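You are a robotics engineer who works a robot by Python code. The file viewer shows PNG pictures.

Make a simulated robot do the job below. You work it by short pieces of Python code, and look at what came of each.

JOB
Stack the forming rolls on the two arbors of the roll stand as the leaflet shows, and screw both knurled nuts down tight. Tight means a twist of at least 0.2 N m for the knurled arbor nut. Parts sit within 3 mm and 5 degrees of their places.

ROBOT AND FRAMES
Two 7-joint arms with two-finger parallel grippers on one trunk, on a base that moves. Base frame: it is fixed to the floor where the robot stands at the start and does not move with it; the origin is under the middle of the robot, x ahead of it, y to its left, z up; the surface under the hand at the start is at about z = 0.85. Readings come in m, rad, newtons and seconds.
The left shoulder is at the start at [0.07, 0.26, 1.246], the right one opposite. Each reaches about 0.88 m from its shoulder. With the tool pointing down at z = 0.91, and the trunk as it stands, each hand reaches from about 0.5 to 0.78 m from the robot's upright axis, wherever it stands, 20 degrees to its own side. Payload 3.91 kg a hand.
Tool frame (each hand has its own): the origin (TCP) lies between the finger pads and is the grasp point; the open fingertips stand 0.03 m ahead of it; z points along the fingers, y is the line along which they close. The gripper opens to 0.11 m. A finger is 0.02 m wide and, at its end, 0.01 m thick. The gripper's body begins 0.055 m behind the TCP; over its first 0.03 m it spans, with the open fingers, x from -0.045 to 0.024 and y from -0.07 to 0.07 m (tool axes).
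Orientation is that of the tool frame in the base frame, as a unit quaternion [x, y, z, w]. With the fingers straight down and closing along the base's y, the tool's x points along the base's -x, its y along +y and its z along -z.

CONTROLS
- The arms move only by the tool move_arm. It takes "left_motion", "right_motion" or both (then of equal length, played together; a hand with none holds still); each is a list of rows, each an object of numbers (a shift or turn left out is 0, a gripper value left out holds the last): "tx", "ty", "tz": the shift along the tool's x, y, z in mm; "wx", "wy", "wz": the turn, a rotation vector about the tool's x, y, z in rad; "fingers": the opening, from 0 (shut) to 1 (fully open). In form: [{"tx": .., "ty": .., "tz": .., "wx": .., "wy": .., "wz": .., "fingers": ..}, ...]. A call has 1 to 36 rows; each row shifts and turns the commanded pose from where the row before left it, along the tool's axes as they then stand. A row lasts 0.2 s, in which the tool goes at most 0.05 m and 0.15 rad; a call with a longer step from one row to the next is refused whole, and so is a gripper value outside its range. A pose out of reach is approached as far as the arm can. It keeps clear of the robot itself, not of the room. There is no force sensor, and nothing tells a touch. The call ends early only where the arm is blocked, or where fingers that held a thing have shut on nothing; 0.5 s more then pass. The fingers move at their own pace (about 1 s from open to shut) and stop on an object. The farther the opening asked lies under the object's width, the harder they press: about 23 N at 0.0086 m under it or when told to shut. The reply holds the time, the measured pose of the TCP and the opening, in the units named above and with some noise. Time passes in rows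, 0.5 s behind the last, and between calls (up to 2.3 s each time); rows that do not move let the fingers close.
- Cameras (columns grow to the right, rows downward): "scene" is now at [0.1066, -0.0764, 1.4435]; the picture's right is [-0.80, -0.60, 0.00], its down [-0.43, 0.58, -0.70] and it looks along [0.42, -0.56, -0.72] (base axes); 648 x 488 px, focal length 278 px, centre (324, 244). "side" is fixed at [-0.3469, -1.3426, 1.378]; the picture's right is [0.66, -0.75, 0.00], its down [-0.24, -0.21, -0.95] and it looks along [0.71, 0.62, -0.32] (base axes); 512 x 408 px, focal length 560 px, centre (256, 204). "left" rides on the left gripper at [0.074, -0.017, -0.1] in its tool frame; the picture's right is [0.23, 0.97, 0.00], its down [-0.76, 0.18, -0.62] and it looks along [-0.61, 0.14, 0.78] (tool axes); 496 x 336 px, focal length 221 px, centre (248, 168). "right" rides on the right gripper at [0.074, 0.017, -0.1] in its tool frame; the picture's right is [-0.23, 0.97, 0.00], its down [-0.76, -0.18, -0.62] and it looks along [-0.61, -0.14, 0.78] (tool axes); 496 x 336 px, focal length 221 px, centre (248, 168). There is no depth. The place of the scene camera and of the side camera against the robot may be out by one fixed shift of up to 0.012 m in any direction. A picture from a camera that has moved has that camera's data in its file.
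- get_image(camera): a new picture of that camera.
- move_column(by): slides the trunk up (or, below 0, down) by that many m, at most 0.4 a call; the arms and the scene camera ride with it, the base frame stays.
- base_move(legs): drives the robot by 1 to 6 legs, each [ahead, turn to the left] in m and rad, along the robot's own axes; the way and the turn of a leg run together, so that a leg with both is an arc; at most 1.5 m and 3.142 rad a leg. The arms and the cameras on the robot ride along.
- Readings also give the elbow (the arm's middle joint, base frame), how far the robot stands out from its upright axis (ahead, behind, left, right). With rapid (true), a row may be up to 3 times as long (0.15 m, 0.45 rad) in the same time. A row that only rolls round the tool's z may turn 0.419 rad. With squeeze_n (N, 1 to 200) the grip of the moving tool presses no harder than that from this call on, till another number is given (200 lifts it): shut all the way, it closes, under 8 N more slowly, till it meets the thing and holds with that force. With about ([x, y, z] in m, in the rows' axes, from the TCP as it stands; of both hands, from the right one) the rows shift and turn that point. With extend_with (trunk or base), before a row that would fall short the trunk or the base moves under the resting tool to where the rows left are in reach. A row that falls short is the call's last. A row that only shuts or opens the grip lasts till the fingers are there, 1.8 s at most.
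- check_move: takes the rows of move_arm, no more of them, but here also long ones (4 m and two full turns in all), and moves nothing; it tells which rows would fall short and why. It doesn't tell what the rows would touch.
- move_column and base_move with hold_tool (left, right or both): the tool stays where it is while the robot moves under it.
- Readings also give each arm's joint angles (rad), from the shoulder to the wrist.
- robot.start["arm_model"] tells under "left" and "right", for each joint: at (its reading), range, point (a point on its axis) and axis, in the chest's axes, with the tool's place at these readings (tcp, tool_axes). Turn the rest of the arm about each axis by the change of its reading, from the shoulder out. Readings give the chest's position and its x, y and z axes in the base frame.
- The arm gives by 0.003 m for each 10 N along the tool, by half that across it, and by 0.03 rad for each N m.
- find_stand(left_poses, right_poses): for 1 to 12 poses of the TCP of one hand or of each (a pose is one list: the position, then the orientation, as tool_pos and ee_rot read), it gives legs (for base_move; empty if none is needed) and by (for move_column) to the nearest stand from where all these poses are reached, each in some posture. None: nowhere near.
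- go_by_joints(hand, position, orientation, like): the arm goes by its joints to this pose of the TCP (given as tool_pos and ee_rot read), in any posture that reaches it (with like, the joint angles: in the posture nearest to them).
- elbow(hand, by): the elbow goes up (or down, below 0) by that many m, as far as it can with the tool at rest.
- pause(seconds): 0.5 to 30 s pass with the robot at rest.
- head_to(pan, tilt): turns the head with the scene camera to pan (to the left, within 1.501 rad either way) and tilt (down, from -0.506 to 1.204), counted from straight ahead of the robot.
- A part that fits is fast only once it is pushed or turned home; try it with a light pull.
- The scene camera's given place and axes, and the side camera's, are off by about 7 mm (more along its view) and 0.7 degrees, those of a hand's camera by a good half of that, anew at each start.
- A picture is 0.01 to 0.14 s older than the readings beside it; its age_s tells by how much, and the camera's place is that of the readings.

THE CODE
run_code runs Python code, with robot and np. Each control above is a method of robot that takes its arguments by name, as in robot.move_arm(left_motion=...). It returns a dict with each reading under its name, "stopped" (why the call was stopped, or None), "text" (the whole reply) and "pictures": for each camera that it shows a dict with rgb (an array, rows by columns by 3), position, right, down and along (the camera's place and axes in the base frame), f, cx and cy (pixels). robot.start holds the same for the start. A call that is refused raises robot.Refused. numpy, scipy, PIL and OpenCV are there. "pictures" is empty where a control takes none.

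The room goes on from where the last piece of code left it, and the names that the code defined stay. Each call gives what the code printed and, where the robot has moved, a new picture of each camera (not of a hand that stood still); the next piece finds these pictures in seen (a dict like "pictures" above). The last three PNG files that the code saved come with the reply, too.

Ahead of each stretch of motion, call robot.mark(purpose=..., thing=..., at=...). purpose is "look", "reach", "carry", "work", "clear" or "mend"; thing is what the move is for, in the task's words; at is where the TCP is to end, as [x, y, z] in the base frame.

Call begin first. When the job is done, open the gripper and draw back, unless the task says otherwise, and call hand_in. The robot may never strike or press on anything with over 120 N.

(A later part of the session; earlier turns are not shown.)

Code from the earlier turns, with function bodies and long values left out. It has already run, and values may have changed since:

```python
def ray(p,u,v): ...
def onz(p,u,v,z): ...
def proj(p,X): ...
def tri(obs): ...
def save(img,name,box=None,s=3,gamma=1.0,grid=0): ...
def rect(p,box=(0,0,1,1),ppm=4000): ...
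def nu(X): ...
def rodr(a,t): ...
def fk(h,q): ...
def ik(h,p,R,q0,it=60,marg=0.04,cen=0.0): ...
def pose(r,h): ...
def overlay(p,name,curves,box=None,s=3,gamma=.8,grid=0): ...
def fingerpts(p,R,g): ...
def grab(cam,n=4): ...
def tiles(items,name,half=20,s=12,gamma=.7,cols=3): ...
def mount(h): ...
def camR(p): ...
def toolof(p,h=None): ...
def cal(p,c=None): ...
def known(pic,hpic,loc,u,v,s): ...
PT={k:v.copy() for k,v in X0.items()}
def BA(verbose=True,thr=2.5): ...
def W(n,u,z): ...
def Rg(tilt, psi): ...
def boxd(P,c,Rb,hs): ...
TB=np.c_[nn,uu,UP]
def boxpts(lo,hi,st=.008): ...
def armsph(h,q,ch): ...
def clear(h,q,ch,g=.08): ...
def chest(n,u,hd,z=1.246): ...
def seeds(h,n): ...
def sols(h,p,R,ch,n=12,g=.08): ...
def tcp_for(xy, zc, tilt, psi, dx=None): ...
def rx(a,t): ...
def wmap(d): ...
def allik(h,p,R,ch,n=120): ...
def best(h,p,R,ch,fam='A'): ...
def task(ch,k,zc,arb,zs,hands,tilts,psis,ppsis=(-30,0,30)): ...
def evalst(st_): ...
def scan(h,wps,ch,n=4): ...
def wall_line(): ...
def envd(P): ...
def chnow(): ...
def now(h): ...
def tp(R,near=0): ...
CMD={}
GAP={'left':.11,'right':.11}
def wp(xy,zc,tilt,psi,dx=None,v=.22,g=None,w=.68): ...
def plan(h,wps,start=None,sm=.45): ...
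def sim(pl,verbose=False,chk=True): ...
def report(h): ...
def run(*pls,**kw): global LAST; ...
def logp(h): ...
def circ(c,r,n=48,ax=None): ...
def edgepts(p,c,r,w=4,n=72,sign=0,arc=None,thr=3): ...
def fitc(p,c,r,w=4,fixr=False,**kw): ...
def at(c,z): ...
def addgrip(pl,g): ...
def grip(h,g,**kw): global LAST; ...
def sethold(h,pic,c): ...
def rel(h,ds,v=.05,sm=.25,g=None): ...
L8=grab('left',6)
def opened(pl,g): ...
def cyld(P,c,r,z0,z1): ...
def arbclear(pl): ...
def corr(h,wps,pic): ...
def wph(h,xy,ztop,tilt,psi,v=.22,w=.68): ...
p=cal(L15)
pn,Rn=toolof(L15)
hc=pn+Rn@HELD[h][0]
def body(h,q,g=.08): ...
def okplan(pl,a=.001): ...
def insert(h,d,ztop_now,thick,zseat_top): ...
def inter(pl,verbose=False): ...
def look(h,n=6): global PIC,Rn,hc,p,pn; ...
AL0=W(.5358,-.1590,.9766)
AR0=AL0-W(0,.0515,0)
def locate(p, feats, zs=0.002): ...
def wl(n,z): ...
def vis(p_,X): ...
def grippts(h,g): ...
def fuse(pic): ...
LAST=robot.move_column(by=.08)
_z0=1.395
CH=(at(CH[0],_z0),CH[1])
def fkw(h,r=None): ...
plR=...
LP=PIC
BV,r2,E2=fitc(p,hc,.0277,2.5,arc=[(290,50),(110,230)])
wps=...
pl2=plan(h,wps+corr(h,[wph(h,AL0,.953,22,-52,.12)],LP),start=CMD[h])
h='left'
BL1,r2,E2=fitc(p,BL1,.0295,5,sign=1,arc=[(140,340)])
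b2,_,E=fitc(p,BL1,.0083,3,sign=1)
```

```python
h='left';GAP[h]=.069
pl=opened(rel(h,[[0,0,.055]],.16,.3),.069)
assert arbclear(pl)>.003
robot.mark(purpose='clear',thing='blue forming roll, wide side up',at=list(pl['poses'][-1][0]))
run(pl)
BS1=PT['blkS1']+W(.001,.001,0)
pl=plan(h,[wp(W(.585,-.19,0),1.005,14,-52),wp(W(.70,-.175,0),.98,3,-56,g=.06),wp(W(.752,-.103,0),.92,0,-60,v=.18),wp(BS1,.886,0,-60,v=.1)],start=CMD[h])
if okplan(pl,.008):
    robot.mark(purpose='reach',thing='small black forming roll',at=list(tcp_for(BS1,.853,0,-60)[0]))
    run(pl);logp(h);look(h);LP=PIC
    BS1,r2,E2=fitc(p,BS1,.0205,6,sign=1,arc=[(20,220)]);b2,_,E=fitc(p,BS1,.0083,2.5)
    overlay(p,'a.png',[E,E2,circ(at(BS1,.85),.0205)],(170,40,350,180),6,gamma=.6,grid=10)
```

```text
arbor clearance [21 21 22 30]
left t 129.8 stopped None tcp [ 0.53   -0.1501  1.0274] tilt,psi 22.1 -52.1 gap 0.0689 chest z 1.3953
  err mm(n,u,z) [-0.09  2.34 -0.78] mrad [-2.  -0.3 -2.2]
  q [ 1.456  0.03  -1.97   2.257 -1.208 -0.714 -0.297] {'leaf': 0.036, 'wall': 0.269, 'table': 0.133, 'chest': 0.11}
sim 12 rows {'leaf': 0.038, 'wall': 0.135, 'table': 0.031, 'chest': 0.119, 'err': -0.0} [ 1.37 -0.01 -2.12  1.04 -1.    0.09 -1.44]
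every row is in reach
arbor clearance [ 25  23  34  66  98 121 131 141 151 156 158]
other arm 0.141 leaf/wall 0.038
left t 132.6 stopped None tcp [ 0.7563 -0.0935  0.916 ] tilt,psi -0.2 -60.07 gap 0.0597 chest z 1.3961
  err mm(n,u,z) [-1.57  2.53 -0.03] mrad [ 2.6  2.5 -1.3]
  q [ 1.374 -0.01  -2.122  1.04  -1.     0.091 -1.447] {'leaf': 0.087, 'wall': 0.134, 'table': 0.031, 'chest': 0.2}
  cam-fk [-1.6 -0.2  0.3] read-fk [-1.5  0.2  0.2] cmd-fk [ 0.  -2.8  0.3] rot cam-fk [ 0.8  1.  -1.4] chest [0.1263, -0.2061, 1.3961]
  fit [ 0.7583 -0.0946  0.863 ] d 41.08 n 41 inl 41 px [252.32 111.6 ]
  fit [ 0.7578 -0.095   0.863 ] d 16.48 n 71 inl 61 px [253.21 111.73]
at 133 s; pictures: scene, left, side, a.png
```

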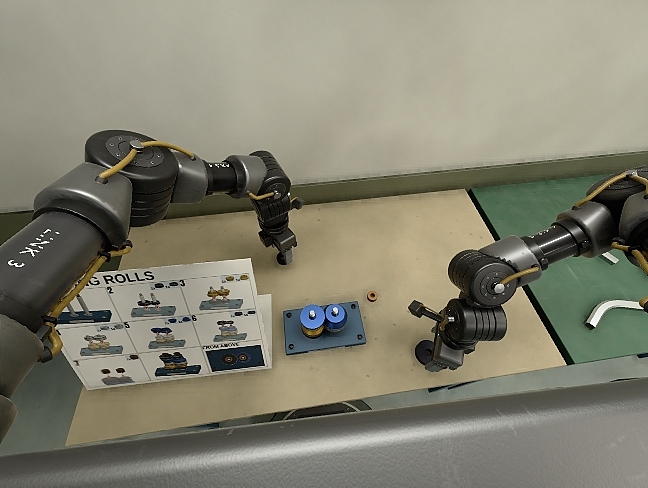

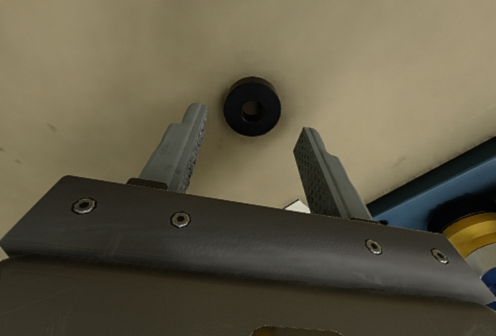

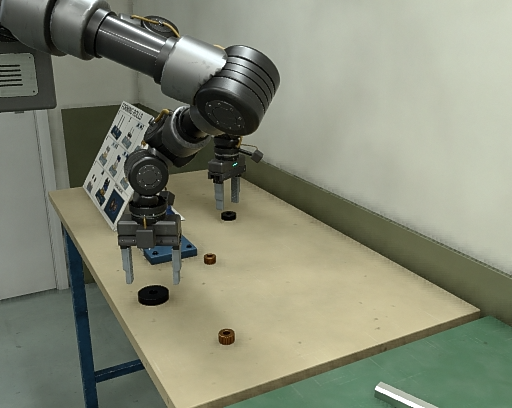

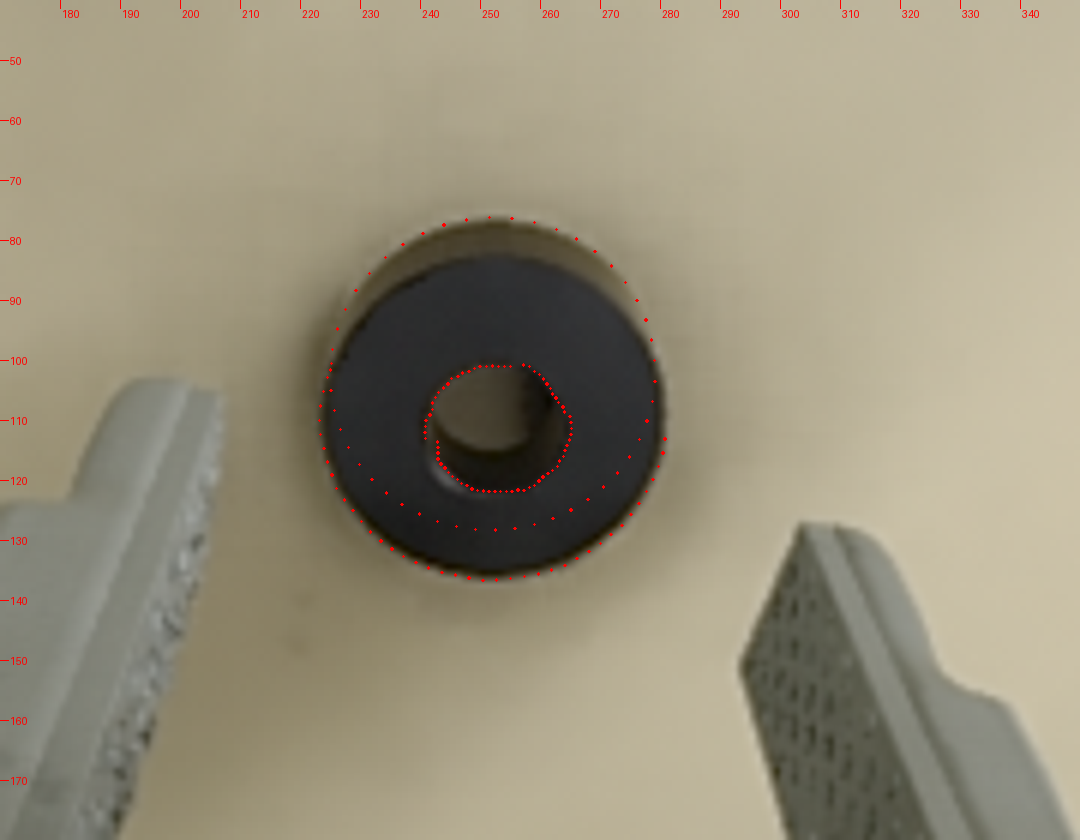

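```python
look('right');RP=PIC;BL1,_,E=fitc(p,BL1,.0084,4,sign=1)
plL=plan('left',corr('left',[wp(BS1,.871,0,-60,v=.08),wp(BS1,.853,0,-60,v=.06)],LP),start=CMD['left'],sm=.3)
plR=plan('right',corr('right',[wp(BL1,.871,0,60,v=.08),wp(BL1,.853,0,60,v=.06)],RP),start=CMD['right'],sm=.3)
if okplan(plL)&okplan(plR):
    robot.mark(purpose='reach',thing='black forming rolls',at=list(plR['poses'][-1][0]))
    run(plL,plR);logp('left');logp('right')
    look('left');BS1,_,E=fitc(p,BS1,.0205,4,sign=1,arc=[(20,220)]);e1=tcp_for(BS1,.853,0,-60)[0]-pn
    look('right');BL1,_,E=fitc(p,BL1,.0084,4,sign=1);e2=tcp_for(BL1,.853,0,60)[0]-pn;print(e1,e2)
    if max(np.abs(e1).max(),np.abs(e2).max())<.003:
        LAST=robot.move_arm(left_motion=[dict(fingers=0)],right_motion=[dict(fingers=0)]);GAP['left']=GAP['right']=0
        report('left');report('right')
        look('left');LP=PIC;BS1,r2,E2=fitc(p,BS1,.0204,2.5,sign=1,arc=[(60,180),(240,0)]);sethold('left',PIC,BS1)
        overlay(p,'a.png',[E2],(150,60,350,200),5,gamma=.6,grid=10)
        look('right');RP=PIC;BL1,_,E=fitc(p,BL1,.0084,3,sign=1);b2,r2,E2=fitc(p,BL1,.0295,2.5,arc=[(0,120),(180,300)]);sethold('right',PIC,BL1)
        overlay(p,'b.png',[E,E2],(150,60,350,200),5,gamma=.6,grid=10)
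        h='right';ps=122
        wps=corr(h,[wph(h,BL1,.91,0,62,.14),wph(h,W(.48,-.34,0),1.0,0,82),wph(h,AL0,1.014,0,ps,.18),wph(h,AL0,.998,0,ps,.06)],RP)
        pl2=plan(h,wps+corr(h,[wph(h,AL0,.966,0,ps,.12)],RP),start=CMD[h]);pl2['gap']=.059
        print(okplan(pl2));print([nu(x[0]) for x in pl2['poses'][5:12]])
```

```text
fit [ 0.4384 -0.4294  0.8631] d 16.89 n 72 inl 72 px [236.55 120.38]
sim 4 rows {'leaf': 0.079, 'wall': 0.134, 'table': -0.002, 'chest': 0.19, 'err': -0.0} [ 1.3  -0.06 -2.16  0.91 -0.95  0.11 -1.49]
every row is in reach
arbor clearance [159 160 160]
other arm 0.298 leaf/wall 0.079
sim 4 rows {'leaf': 0.29, 'wall': 0.395, 'table': -0.002, 'chest': 0.152, 'err': -0.0} [ 1.11  0.7  -2.17  2.18 -0.95 -0.78 -1.32]
every row is in reach
arbor clearance [133 131 130]
other arm 0.300 leaf/wall 0.290
left t 133.8 stopped None tcp [ 0.7591 -0.0946  0.8831] tilt,psi -0.21 -60.04 gap 0.0597 chest z 1.3961
  err mm(n,u,z) [-0.13  2.79  0.06] mrad [ 3.1  1.8 -0.7]
  q [ 1.304 -0.056 -2.162  0.904 -0.955  0.119 -1.501] {'leaf': 0.08, 'wall': 0.132, 'table': -0.002, 'chest': 0.19}
right t 133.8 stopped None tcp [ 0.4371 -0.4303  0.8835] tilt,psi -0.11 60.36 gap 0.0789 chest z 1.3961
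  err mm(n,u,z) [-0.56 -2.5   0.58] mrad [-2.6 -0.8  6.2]
  q [ 1.114  0.705 -2.166  2.185 -0.96  -0.778 -1.326] {'leaf': 0.291, 'wall': 0.406, 'table': -0.001, 'chest': 0.171}
  cam-fk [-0.6  0.4  0.5] read-fk [-0.5  0.   0.5] cmd-fk [-0.5 -2.4  0.5] rot cam-fk [ 1.4 -0.3 -0.3] chest [0.1262, -0.2062, 1.3961]
  cam-fk [-0.6 -1.4  0.6] read-fk [-0.  -0.1 -0.6] cmd-fk [-0.   1.1  0.1] rot cam-fk [ 0.3 -0.5 -1.5] chest [0.1262, -0.2062, 1.3961]
  fit [ 0.7587 -0.095   0.863 ] d 40.87 n 37 inl 36 px [254.12 138.43]
  fit [ 0.4378 -0.4291  0.8631] d 16.51 n 72 inl 72 px [238.24 144.08]
[-0.00065382  0.00006668  0.00001173] [ 0.00064861  0.00030237 -0.00002728]
left t 135.4 stopped None tcp [ 0.759  -0.0947  0.8831] tilt,psi -0.22 -60.01 gap 0.0404 chest z 1.3961
  err mm(n,u,z) [-0.26  2.66  0.06] mrad [ 3.7  1.3 -0.2]
  q [ 1.304 -0.056 -2.161  0.906 -0.956  0.117 -1.499] {'leaf': 0.08, 'wall': 0.133, 'table': -0.002, 'chest': 0.19}
right t 135.4 stopped None tcp [ 0.4363 -0.4312  0.8828] tilt,psi -0.07 59.76 gap 0.0589 chest z 1.3961
  err mm(n,u,z) [-1.34 -3.33 -0.13] mrad [-1.1  0.6 -4.1]
  q [ 1.114  0.707 -2.164  2.183 -0.958 -0.775 -1.321] {'leaf': 0.292, 'wall': 0.407, 'table': -0.002, 'chest': 0.172}
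  fit [ 0.759  -0.0948  0.863 ] d 40.52 n 49 inl 48 px [253.06 138.33]
held [-0.21  0.   20.05] [-0.003 -0.    -1.   ]
  fit [ 0.4378 -0.4295  0.8631] d 16.49 n 72 inl 72 px [238.01 144.57]
  fit [ 0.4379 -0.4295  0.8631] d 58.63 n 50 inl 45 px [238.01 144.51]
held [ 0.57 -0.04 19.68] [-0.001  0.    -1.   ]
sim 15 rows {'leaf': 0.05, 'wall': 0.285, 'table': 0.005, 'chest': 0.109, 'err': -0.0} [ 1.44 -0.1  -1.99  1.89 -1.22 -0.25 -1.76]
every row is in reach
arbor clearance [132 134 131 128 111  73  37  21  22  24  26  20  20  20]
other arm 0.092 leaf/wall 0.050
True
[array([ 0.4805, -0.333 ,  1.0136]), array([ 0.4919, -0.3   ,  1.0228]), array([ 0.5025, -0.266 ,  1.0254]), array([ 0.513 , -0.2319,  1.0281]), array([ 0.5236, -0.1978,  1.0307]), array([ 0.5319, -0.171 ,  1.0302]), array([ 0.5358, -0.1584,  1.0225])]
at 135 s; pictures: scene, right, left, side, a.png, b.png
```

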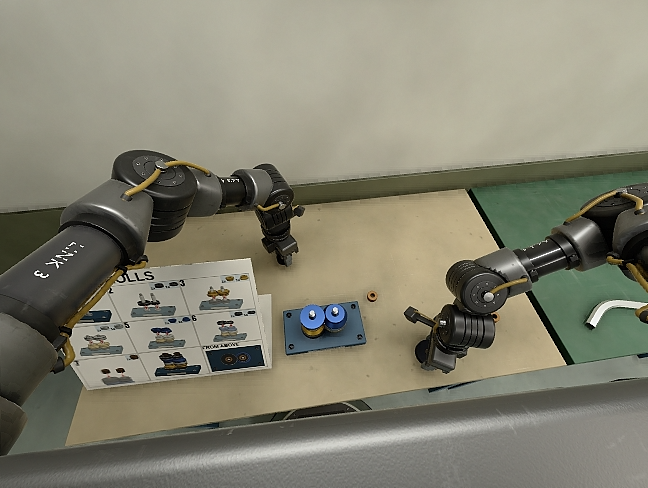

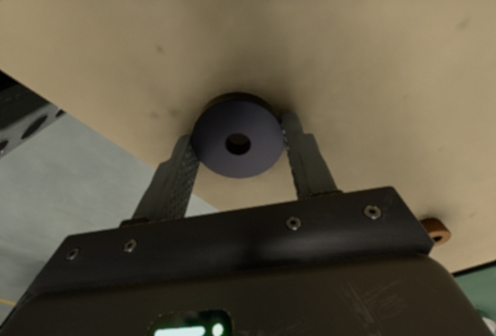

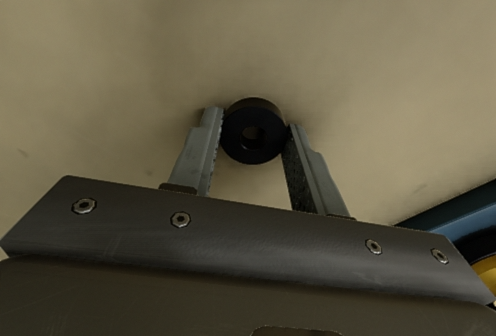

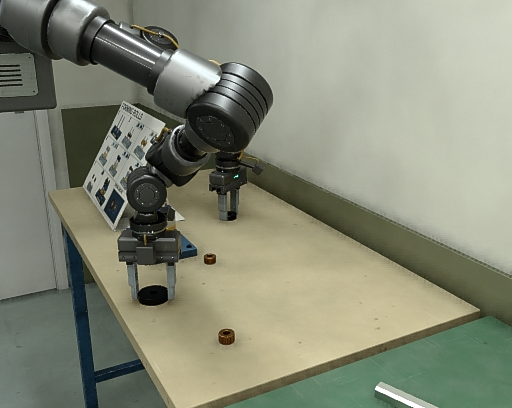

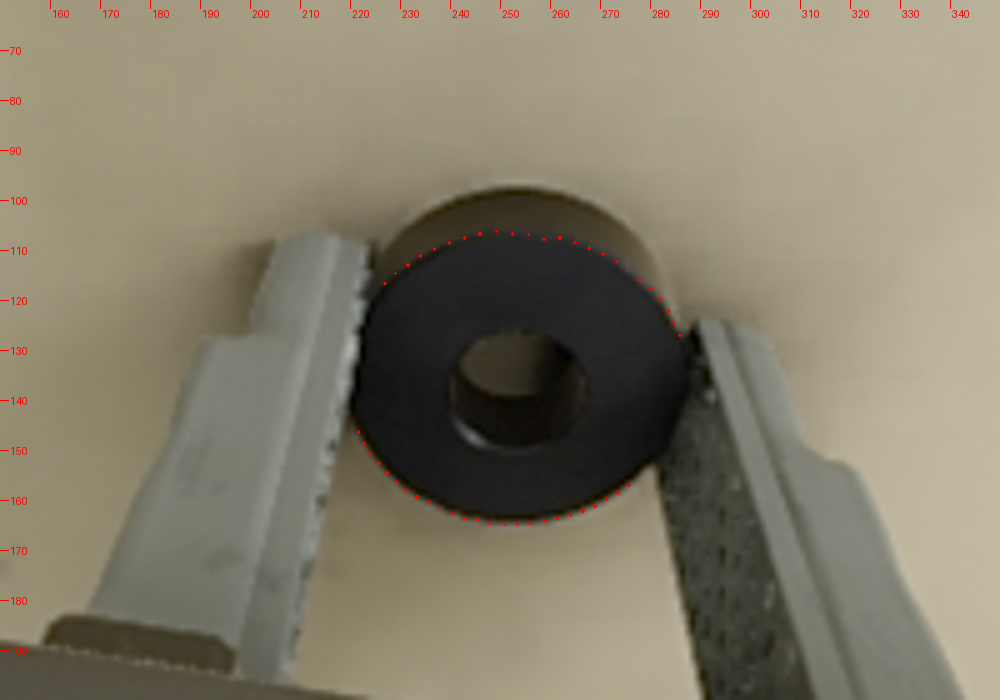

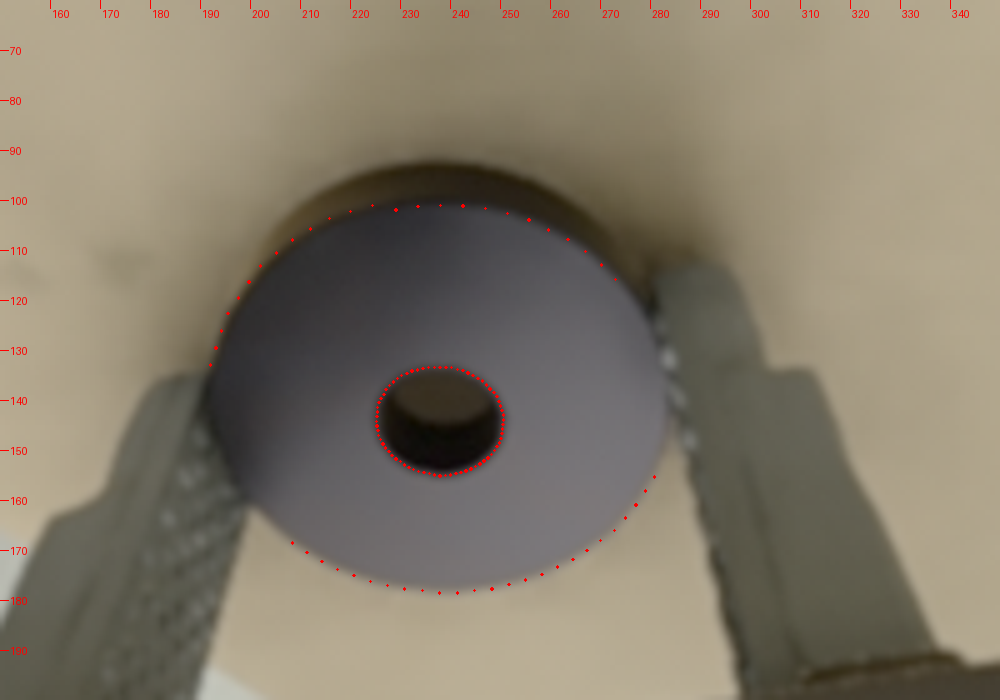

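```python
robot.mark(purpose='carry',thing='large black forming roll',at=list(pl2['poses'][-1][0]))
run(plan(h,wps,start=CMD[h]));logp(h);look(h)
g1,_,E2=fitc(p,at(AL0,.953),.028,4,arc=[(75,205)])
print(np.round(TB.T@(g1-hc)*1000,2),np.round(TB.T@(AL0-hc)*1000,2))
overlay(p,'a.png',[E2,circ(hc,.0083,16),circ(AL0,.005,12),circ(AR0,.005,12),np.array([PT[k] for k in ['scr1','scr2','scr3','scr4']])],(150,10,340,200),6,gamma=.8,grid=10)
sdn=grab('side',6);tiles([(sdn,154,188)],'c.png',half=24,s=14,cols=1)
```

```text
right t 138.5 stopped None tcp [ 0.5356 -0.1609  1.0177] tilt,psi 0.04 121.98 gap 0.0589 chest z 1.3959
  err mm(n,u,z) [-0.55 -3.57 -0.14] mrad [-0.7  2.4 -0.3]
  q [ 1.564 -0.113 -2.005  1.97  -1.171 -0.169 -1.688] {'leaf': 0.052, 'wall': 0.288, 'table': 0.134, 'chest': 0.161}
  cam-fk [-0.8 -2.  -1.1] read-fk [-0.6 -0.3  0.7] cmd-fk [-0.2  1.6 -0.9] rot cam-fk [1.5 1.1 0.2] chest [0.1265, -0.206, 1.3959]
  fit [ 0.5352 -0.1579  0.953 ] d 54.21 n 27 inl 18 px [240.35 111.64]
[ -0.27   1.47 -46.21] [  0.37   0.37 -22.61]
at 139 s; pictures: scene, right, side, a.png, c.png
```

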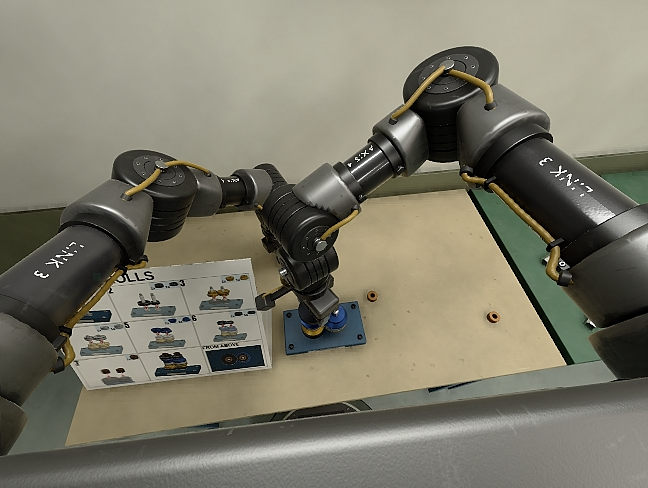

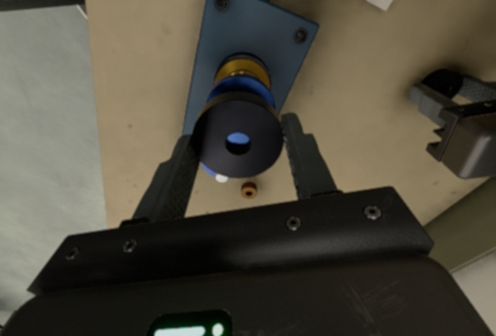

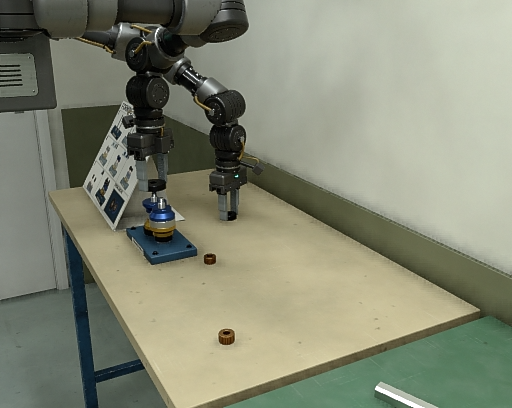

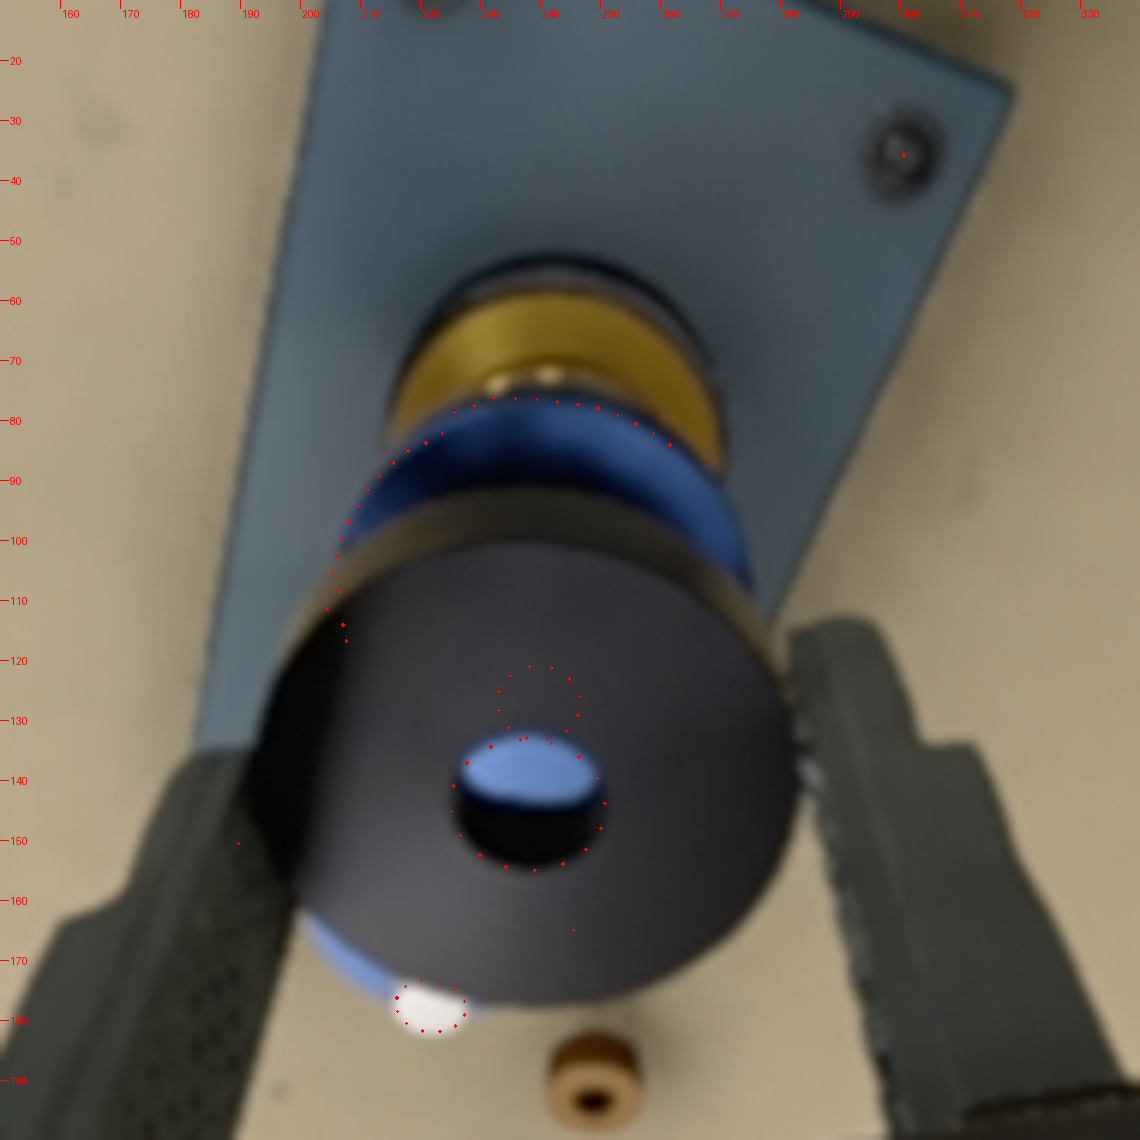

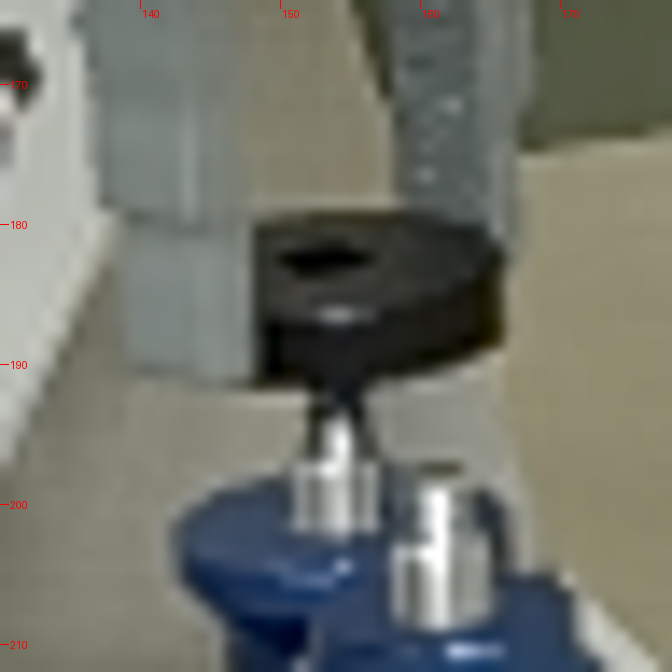

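```python
insert(h,W(.0005,.0002,0),hc[2],.013,.9655)
overlay(p,'a.png',[circ(hc,.0293)],(140,20,340,220),5,gamma=.6,grid=10)
save(grab('side',4),'c.png',(110,160,210,270),9,gamma=.7,grid=10)
```

```text
right t 139.9 stopped None tcp [ 0.5356 -0.1598  0.9874] tilt,psi 0.01 121.89 gap 0.0589 chest z 1.396
  err mm(n,u,z) [-1.05 -2.68  3.25] mrad [ 0.5 -0.4 -1.9]
  q [ 1.496 -0.12  -2.054  1.906 -1.143 -0.223 -1.742] {'leaf': 0.051, 'wall': 0.291, 'table': 0.102, 'chest': 0.168}
  cam-fk [-1.1 -1.3  0.9] read-fk [-1.5  0.9  1.2] cmd-fk [-0.1  1.3 -2.3] rot cam-fk [ 1.7  0.6 -1.4] chest [0.1261, -0.2061, 1.396]
top [ 0.5355 -0.1584  0.9676]
at 140 s; pictures: scene, right, side, a.png, c.png
```

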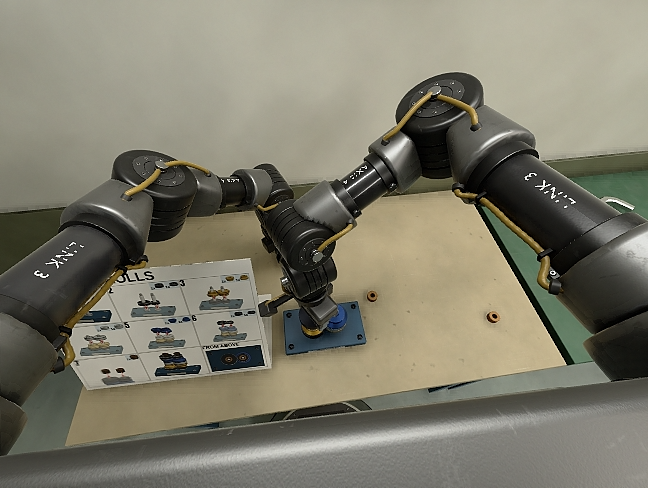

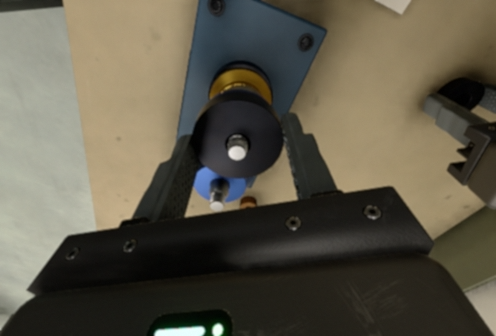

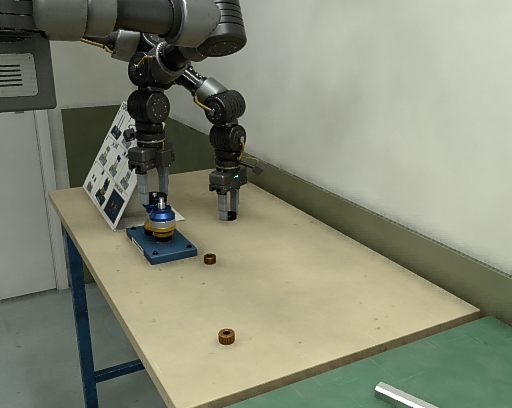

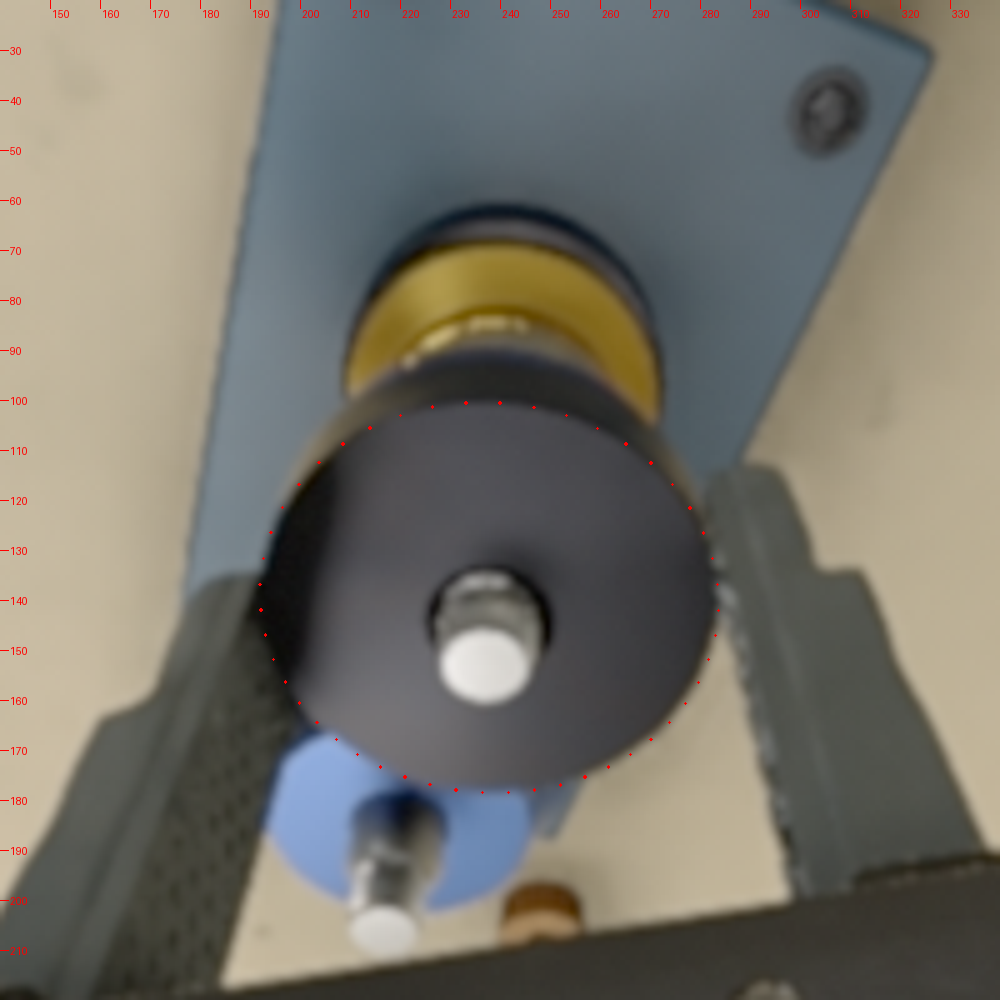

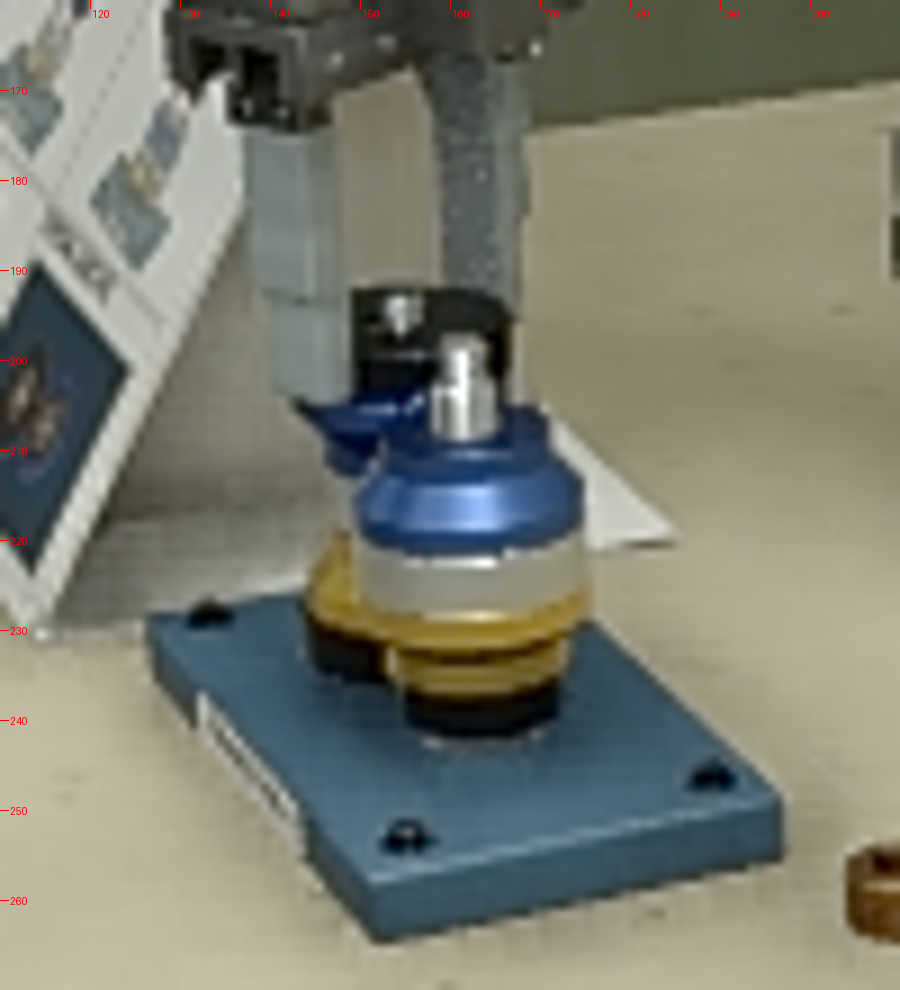

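```python
h='right';GAP[h]=.071
pl=opened(rel(h,[[0,0,.045]],.16,.3),.071)
assert arbclear(pl)>.003
robot.mark(purpose='clear',thing='large black forming roll',at=list(pl['poses'][-1][0]))
run(pl)
N2=PT['nut2'].copy()
pl=plan(h,[wp(W(.53,-.28,0),1.0,0,120),wp(W(.503,-.61,0),.92,0,112,g=.046,v=.24),wp(N2,.887,0,110,v=.12)],start=CMD[h])
if okplan(pl,.008):
    robot.mark(purpose='reach',thing='knurled arbor nut',at=list(tcp_for(N2,.853,0,110)[0]))
    run(pl);logp(h);look(h);RP=PIC
    N2,r2,E2=fitc(p,N2,.0058,4,sign=1);b2,_,E=fitc(p,N2,.013,2.5)
    overlay(p,'b.png',[E2,E,circ(at(N2,.85),.0133,24)],(200,80,280,150),12,gamma=.7,grid=10)
    h='left';look(h);LP=PIC
    wps=corr(h,[wph(h,hc,.91,0,-60,.14),wph(h,W(.70,-.165,0),1.0,0,-66),wph(h,AR0,1.014,0,-90,.18),wph(h,AR0,.998,0,-90,.06)],LP)
    pl2=plan(h,wps+corr(h,[wph(h,AR0,.967,0,-90,.12)],LP),start=CMD[h]);pl2['gap']=.041
    if okplan(pl2):
        robot.mark(purpose='carry',thing='small black forming roll',at=list(pl2['poses'][-1][0]))
        run(plan(h,wps,start=CMD[h]));logp(h);look(h)
        tL,_,E2=fitc(p,AL0,.005,3,sign=-1)
        g1,_,E3=fitc(p,at(AR0,.9535),.0215,3,arc=[(200,340)])
        print(np.round(TB.T@(tL-W(0,.0515,0)-hc)*1000,2),np.round(TB.T@(g1-hc)*1000,2))
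        overlay(p,'a.png',[E2,E3,circ(hc,.0202,24)],(170,30,340,200),6,gamma=.6,grid=10)
```

```text
arbor clearance [26 26 30]
right t 142.1 stopped None tcp [ 0.5364 -0.1591  1.0282] tilt,psi 0.04 121.87 gap 0.0711 chest z 1.3959
  err mm(n,u,z) [-0.21 -1.95 -0.92] mrad [ 1.8 -1.7 -2.2]
  q [ 1.581 -0.112 -1.984  1.986 -1.185 -0.155 -1.674] {'leaf': 0.052, 'wall': 0.288, 'table': 0.144, 'chest': 0.16}
sim 14 rows {'leaf': 0.061, 'wall': 0.284, 'table': 0.032, 'chest': 0.157, 'err': -0.0} [ 1.41  1.2  -2.28  1.93 -0.76 -0.32 -2.92]
every row is in reach
arbor clearance [ 28  26  28  56  97 141 167 197 230 265 292 308 313]
other arm 0.109 leaf/wall 0.061
right t 145.5 stopped None tcp [ 0.5027 -0.6355  0.9166] tilt,psi 0.11 110.25 gap 0.0473 chest z 1.3953
  err mm(n,u,z) [ 1.93 -4.35 -0.38] mrad [ 2.6 -1.6  4.4]
  q [ 1.381  1.206 -2.229  1.918 -0.78  -0.319 -2.932] {'leaf': 0.477, 'wall': 0.407, 'table': 0.032, 'chest': 0.317}
  cam-fk [ 0.2 -3.7 -0.6] read-fk [-0.5  0.  -0.3] cmd-fk [-1.7  0.7 -0.2] rot cam-fk [ 0.1 -0.7  0.6] chest [0.126, -0.2062, 1.3953]
  fit [ 0.5006 -0.6311  0.865 ] d 12.49 n 72 inl 72 px [237.81 119.52]
  fit [ 0.5007 -0.6312  0.865 ] d 26.80 n 72 inl 61 px [237.9  119.61]
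sim 15 rows {'leaf': 0.083, 'wall': 0.134, 'table': 0.004, 'chest': 0.162, 'err': -0.0} [ 1.47 -0.23 -2.    1.75 -1.19 -0.17 -1.13]
every row is in reach
arbor clearance [159 151 139 130 119  95  67  37  24  22  18  12  12  12]
other arm 0.232 leaf/wall 0.080
left t 148.4 stopped None tcp [ 0.5354 -0.2115  1.0167] tilt,psi -0.16 -89.99 gap 0.0404 chest z 1.396
  err mm(n,u,z) [-0.56  1.18 -1.07] mrad [2.7 4.2 0.1]
  q [ 1.534 -0.223 -1.965  1.812 -1.204 -0.119 -1.084] {'leaf': 0.113, 'wall': 0.286, 'table': 0.132, 'chest': 0.163}
  cam-fk [-0.  -1.2  0.2] read-fk [ 0.9 -0.2  1.1] cmd-fk [ 0.6 -2.4  1.2] rot cam-fk [-0.9 -0.2  0. ] chest [0.1264, -0.2063, 1.396]
  fit [ 0.5361 -0.1575  0.9766] d 9.79 n 68 inl 54 px [236.17 179.29]
  fit [ 0.5356 -0.2116  0.9535] d 41.65 n 29 inl 22 px [252.13 106.78]
[  0.6    1.43 -20.41] [  0.13  -1.17 -43.51]
at 148 s; pictures: scene, right, left, side, b.png, a.png
```

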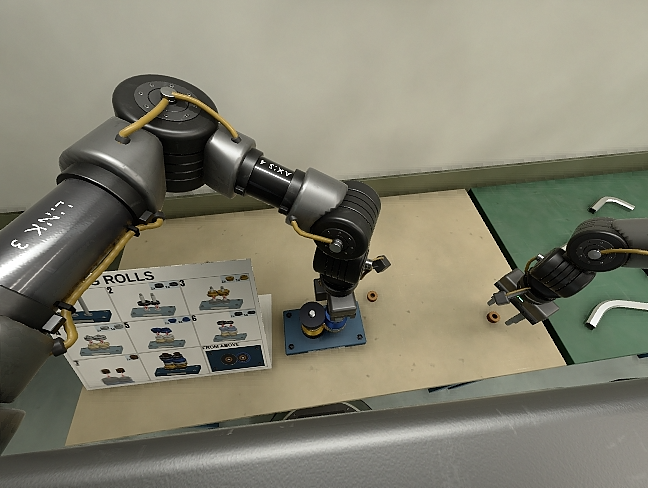

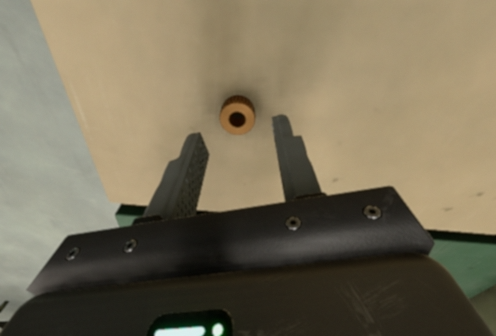

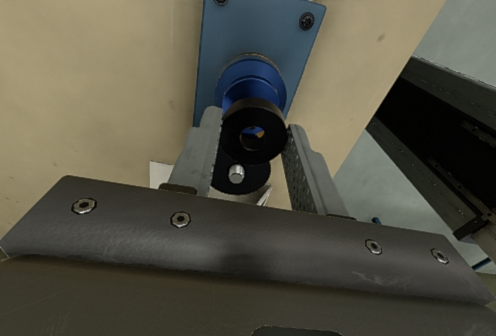

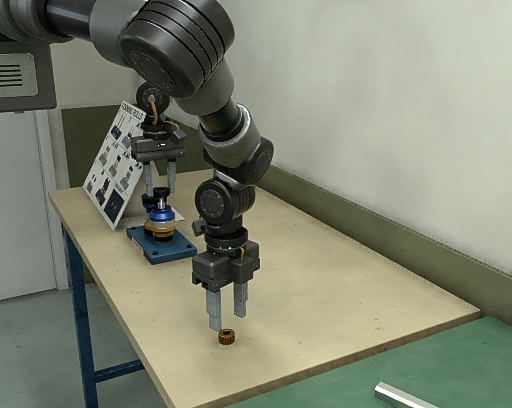

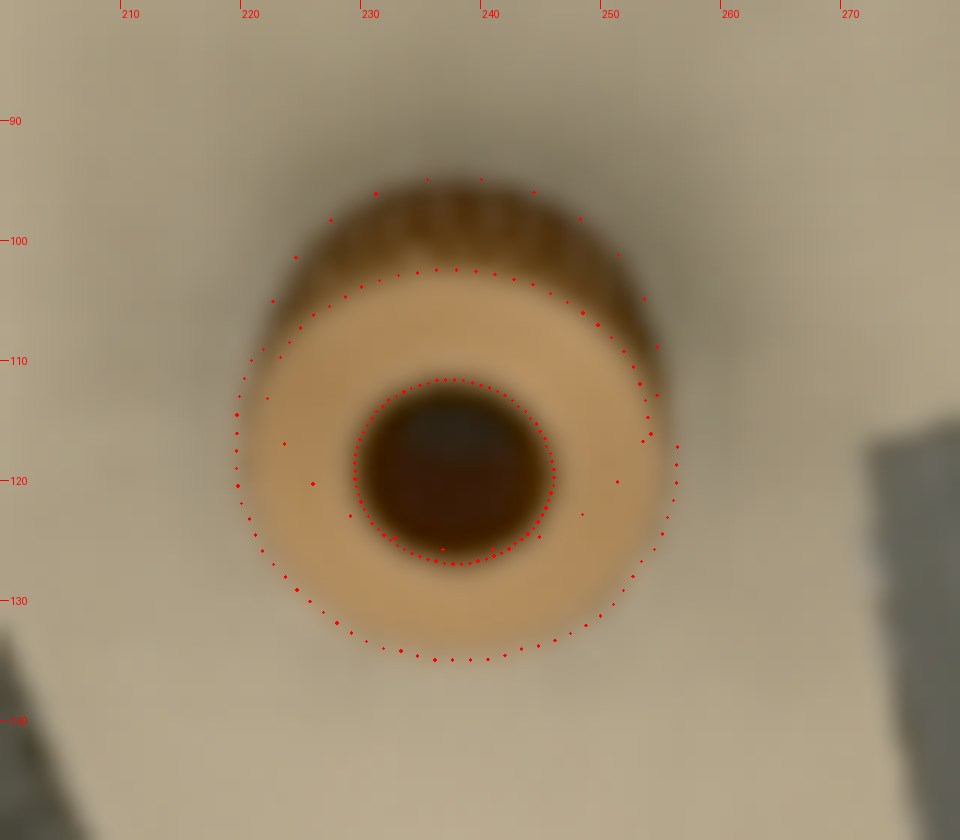

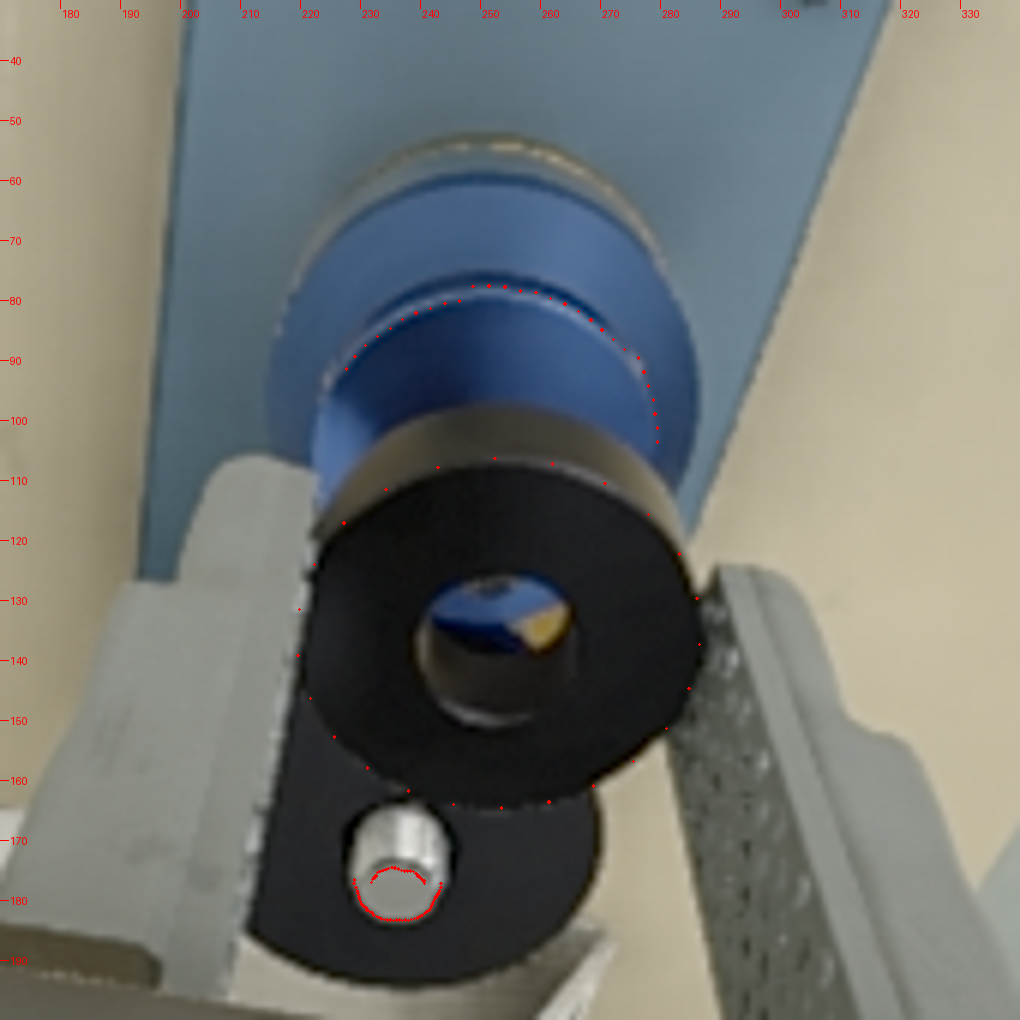

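```python
insert(h,W(.0004,.0006,0),hc[2],.013,.9662)
overlay(p,'a.png',[circ(hc,.0202)],(160,30,350,220),6,gamma=.6,grid=10)
save(grab('side',4),'c.png',(110,160,210,270),9,gamma=.7,grid=10)
save(L8,'b.png',(420,75,496,150),12,gamma=.8,grid=10)
```

```text
left t 149.9 stopped None tcp [ 0.5359 -0.2097  0.9861] tilt,psi -0.16 -89.94 gap 0.0404 chest z 1.396
  err mm(n,u,z) [-0.5   2.42 -0.88] mrad [ 2.8 -2.8  1.1]
  q [ 1.477 -0.23  -2.016  1.758 -1.173 -0.169 -1.127] {'leaf': 0.111, 'wall': 0.289, 'table': 0.103, 'chest': 0.17}
  cam-fk [-1.2  0.4 -1.1] read-fk [-1.2 -0.5 -0.4] cmd-fk [-0.7 -2.  -0.2] rot cam-fk [1.2 0.6 0.2] chest [0.126, -0.2063, 1.396]
top [ 0.5364 -0.2099  0.9668]
at 150 s; pictures: scene, left, side, a.png, c.png, b.png
```

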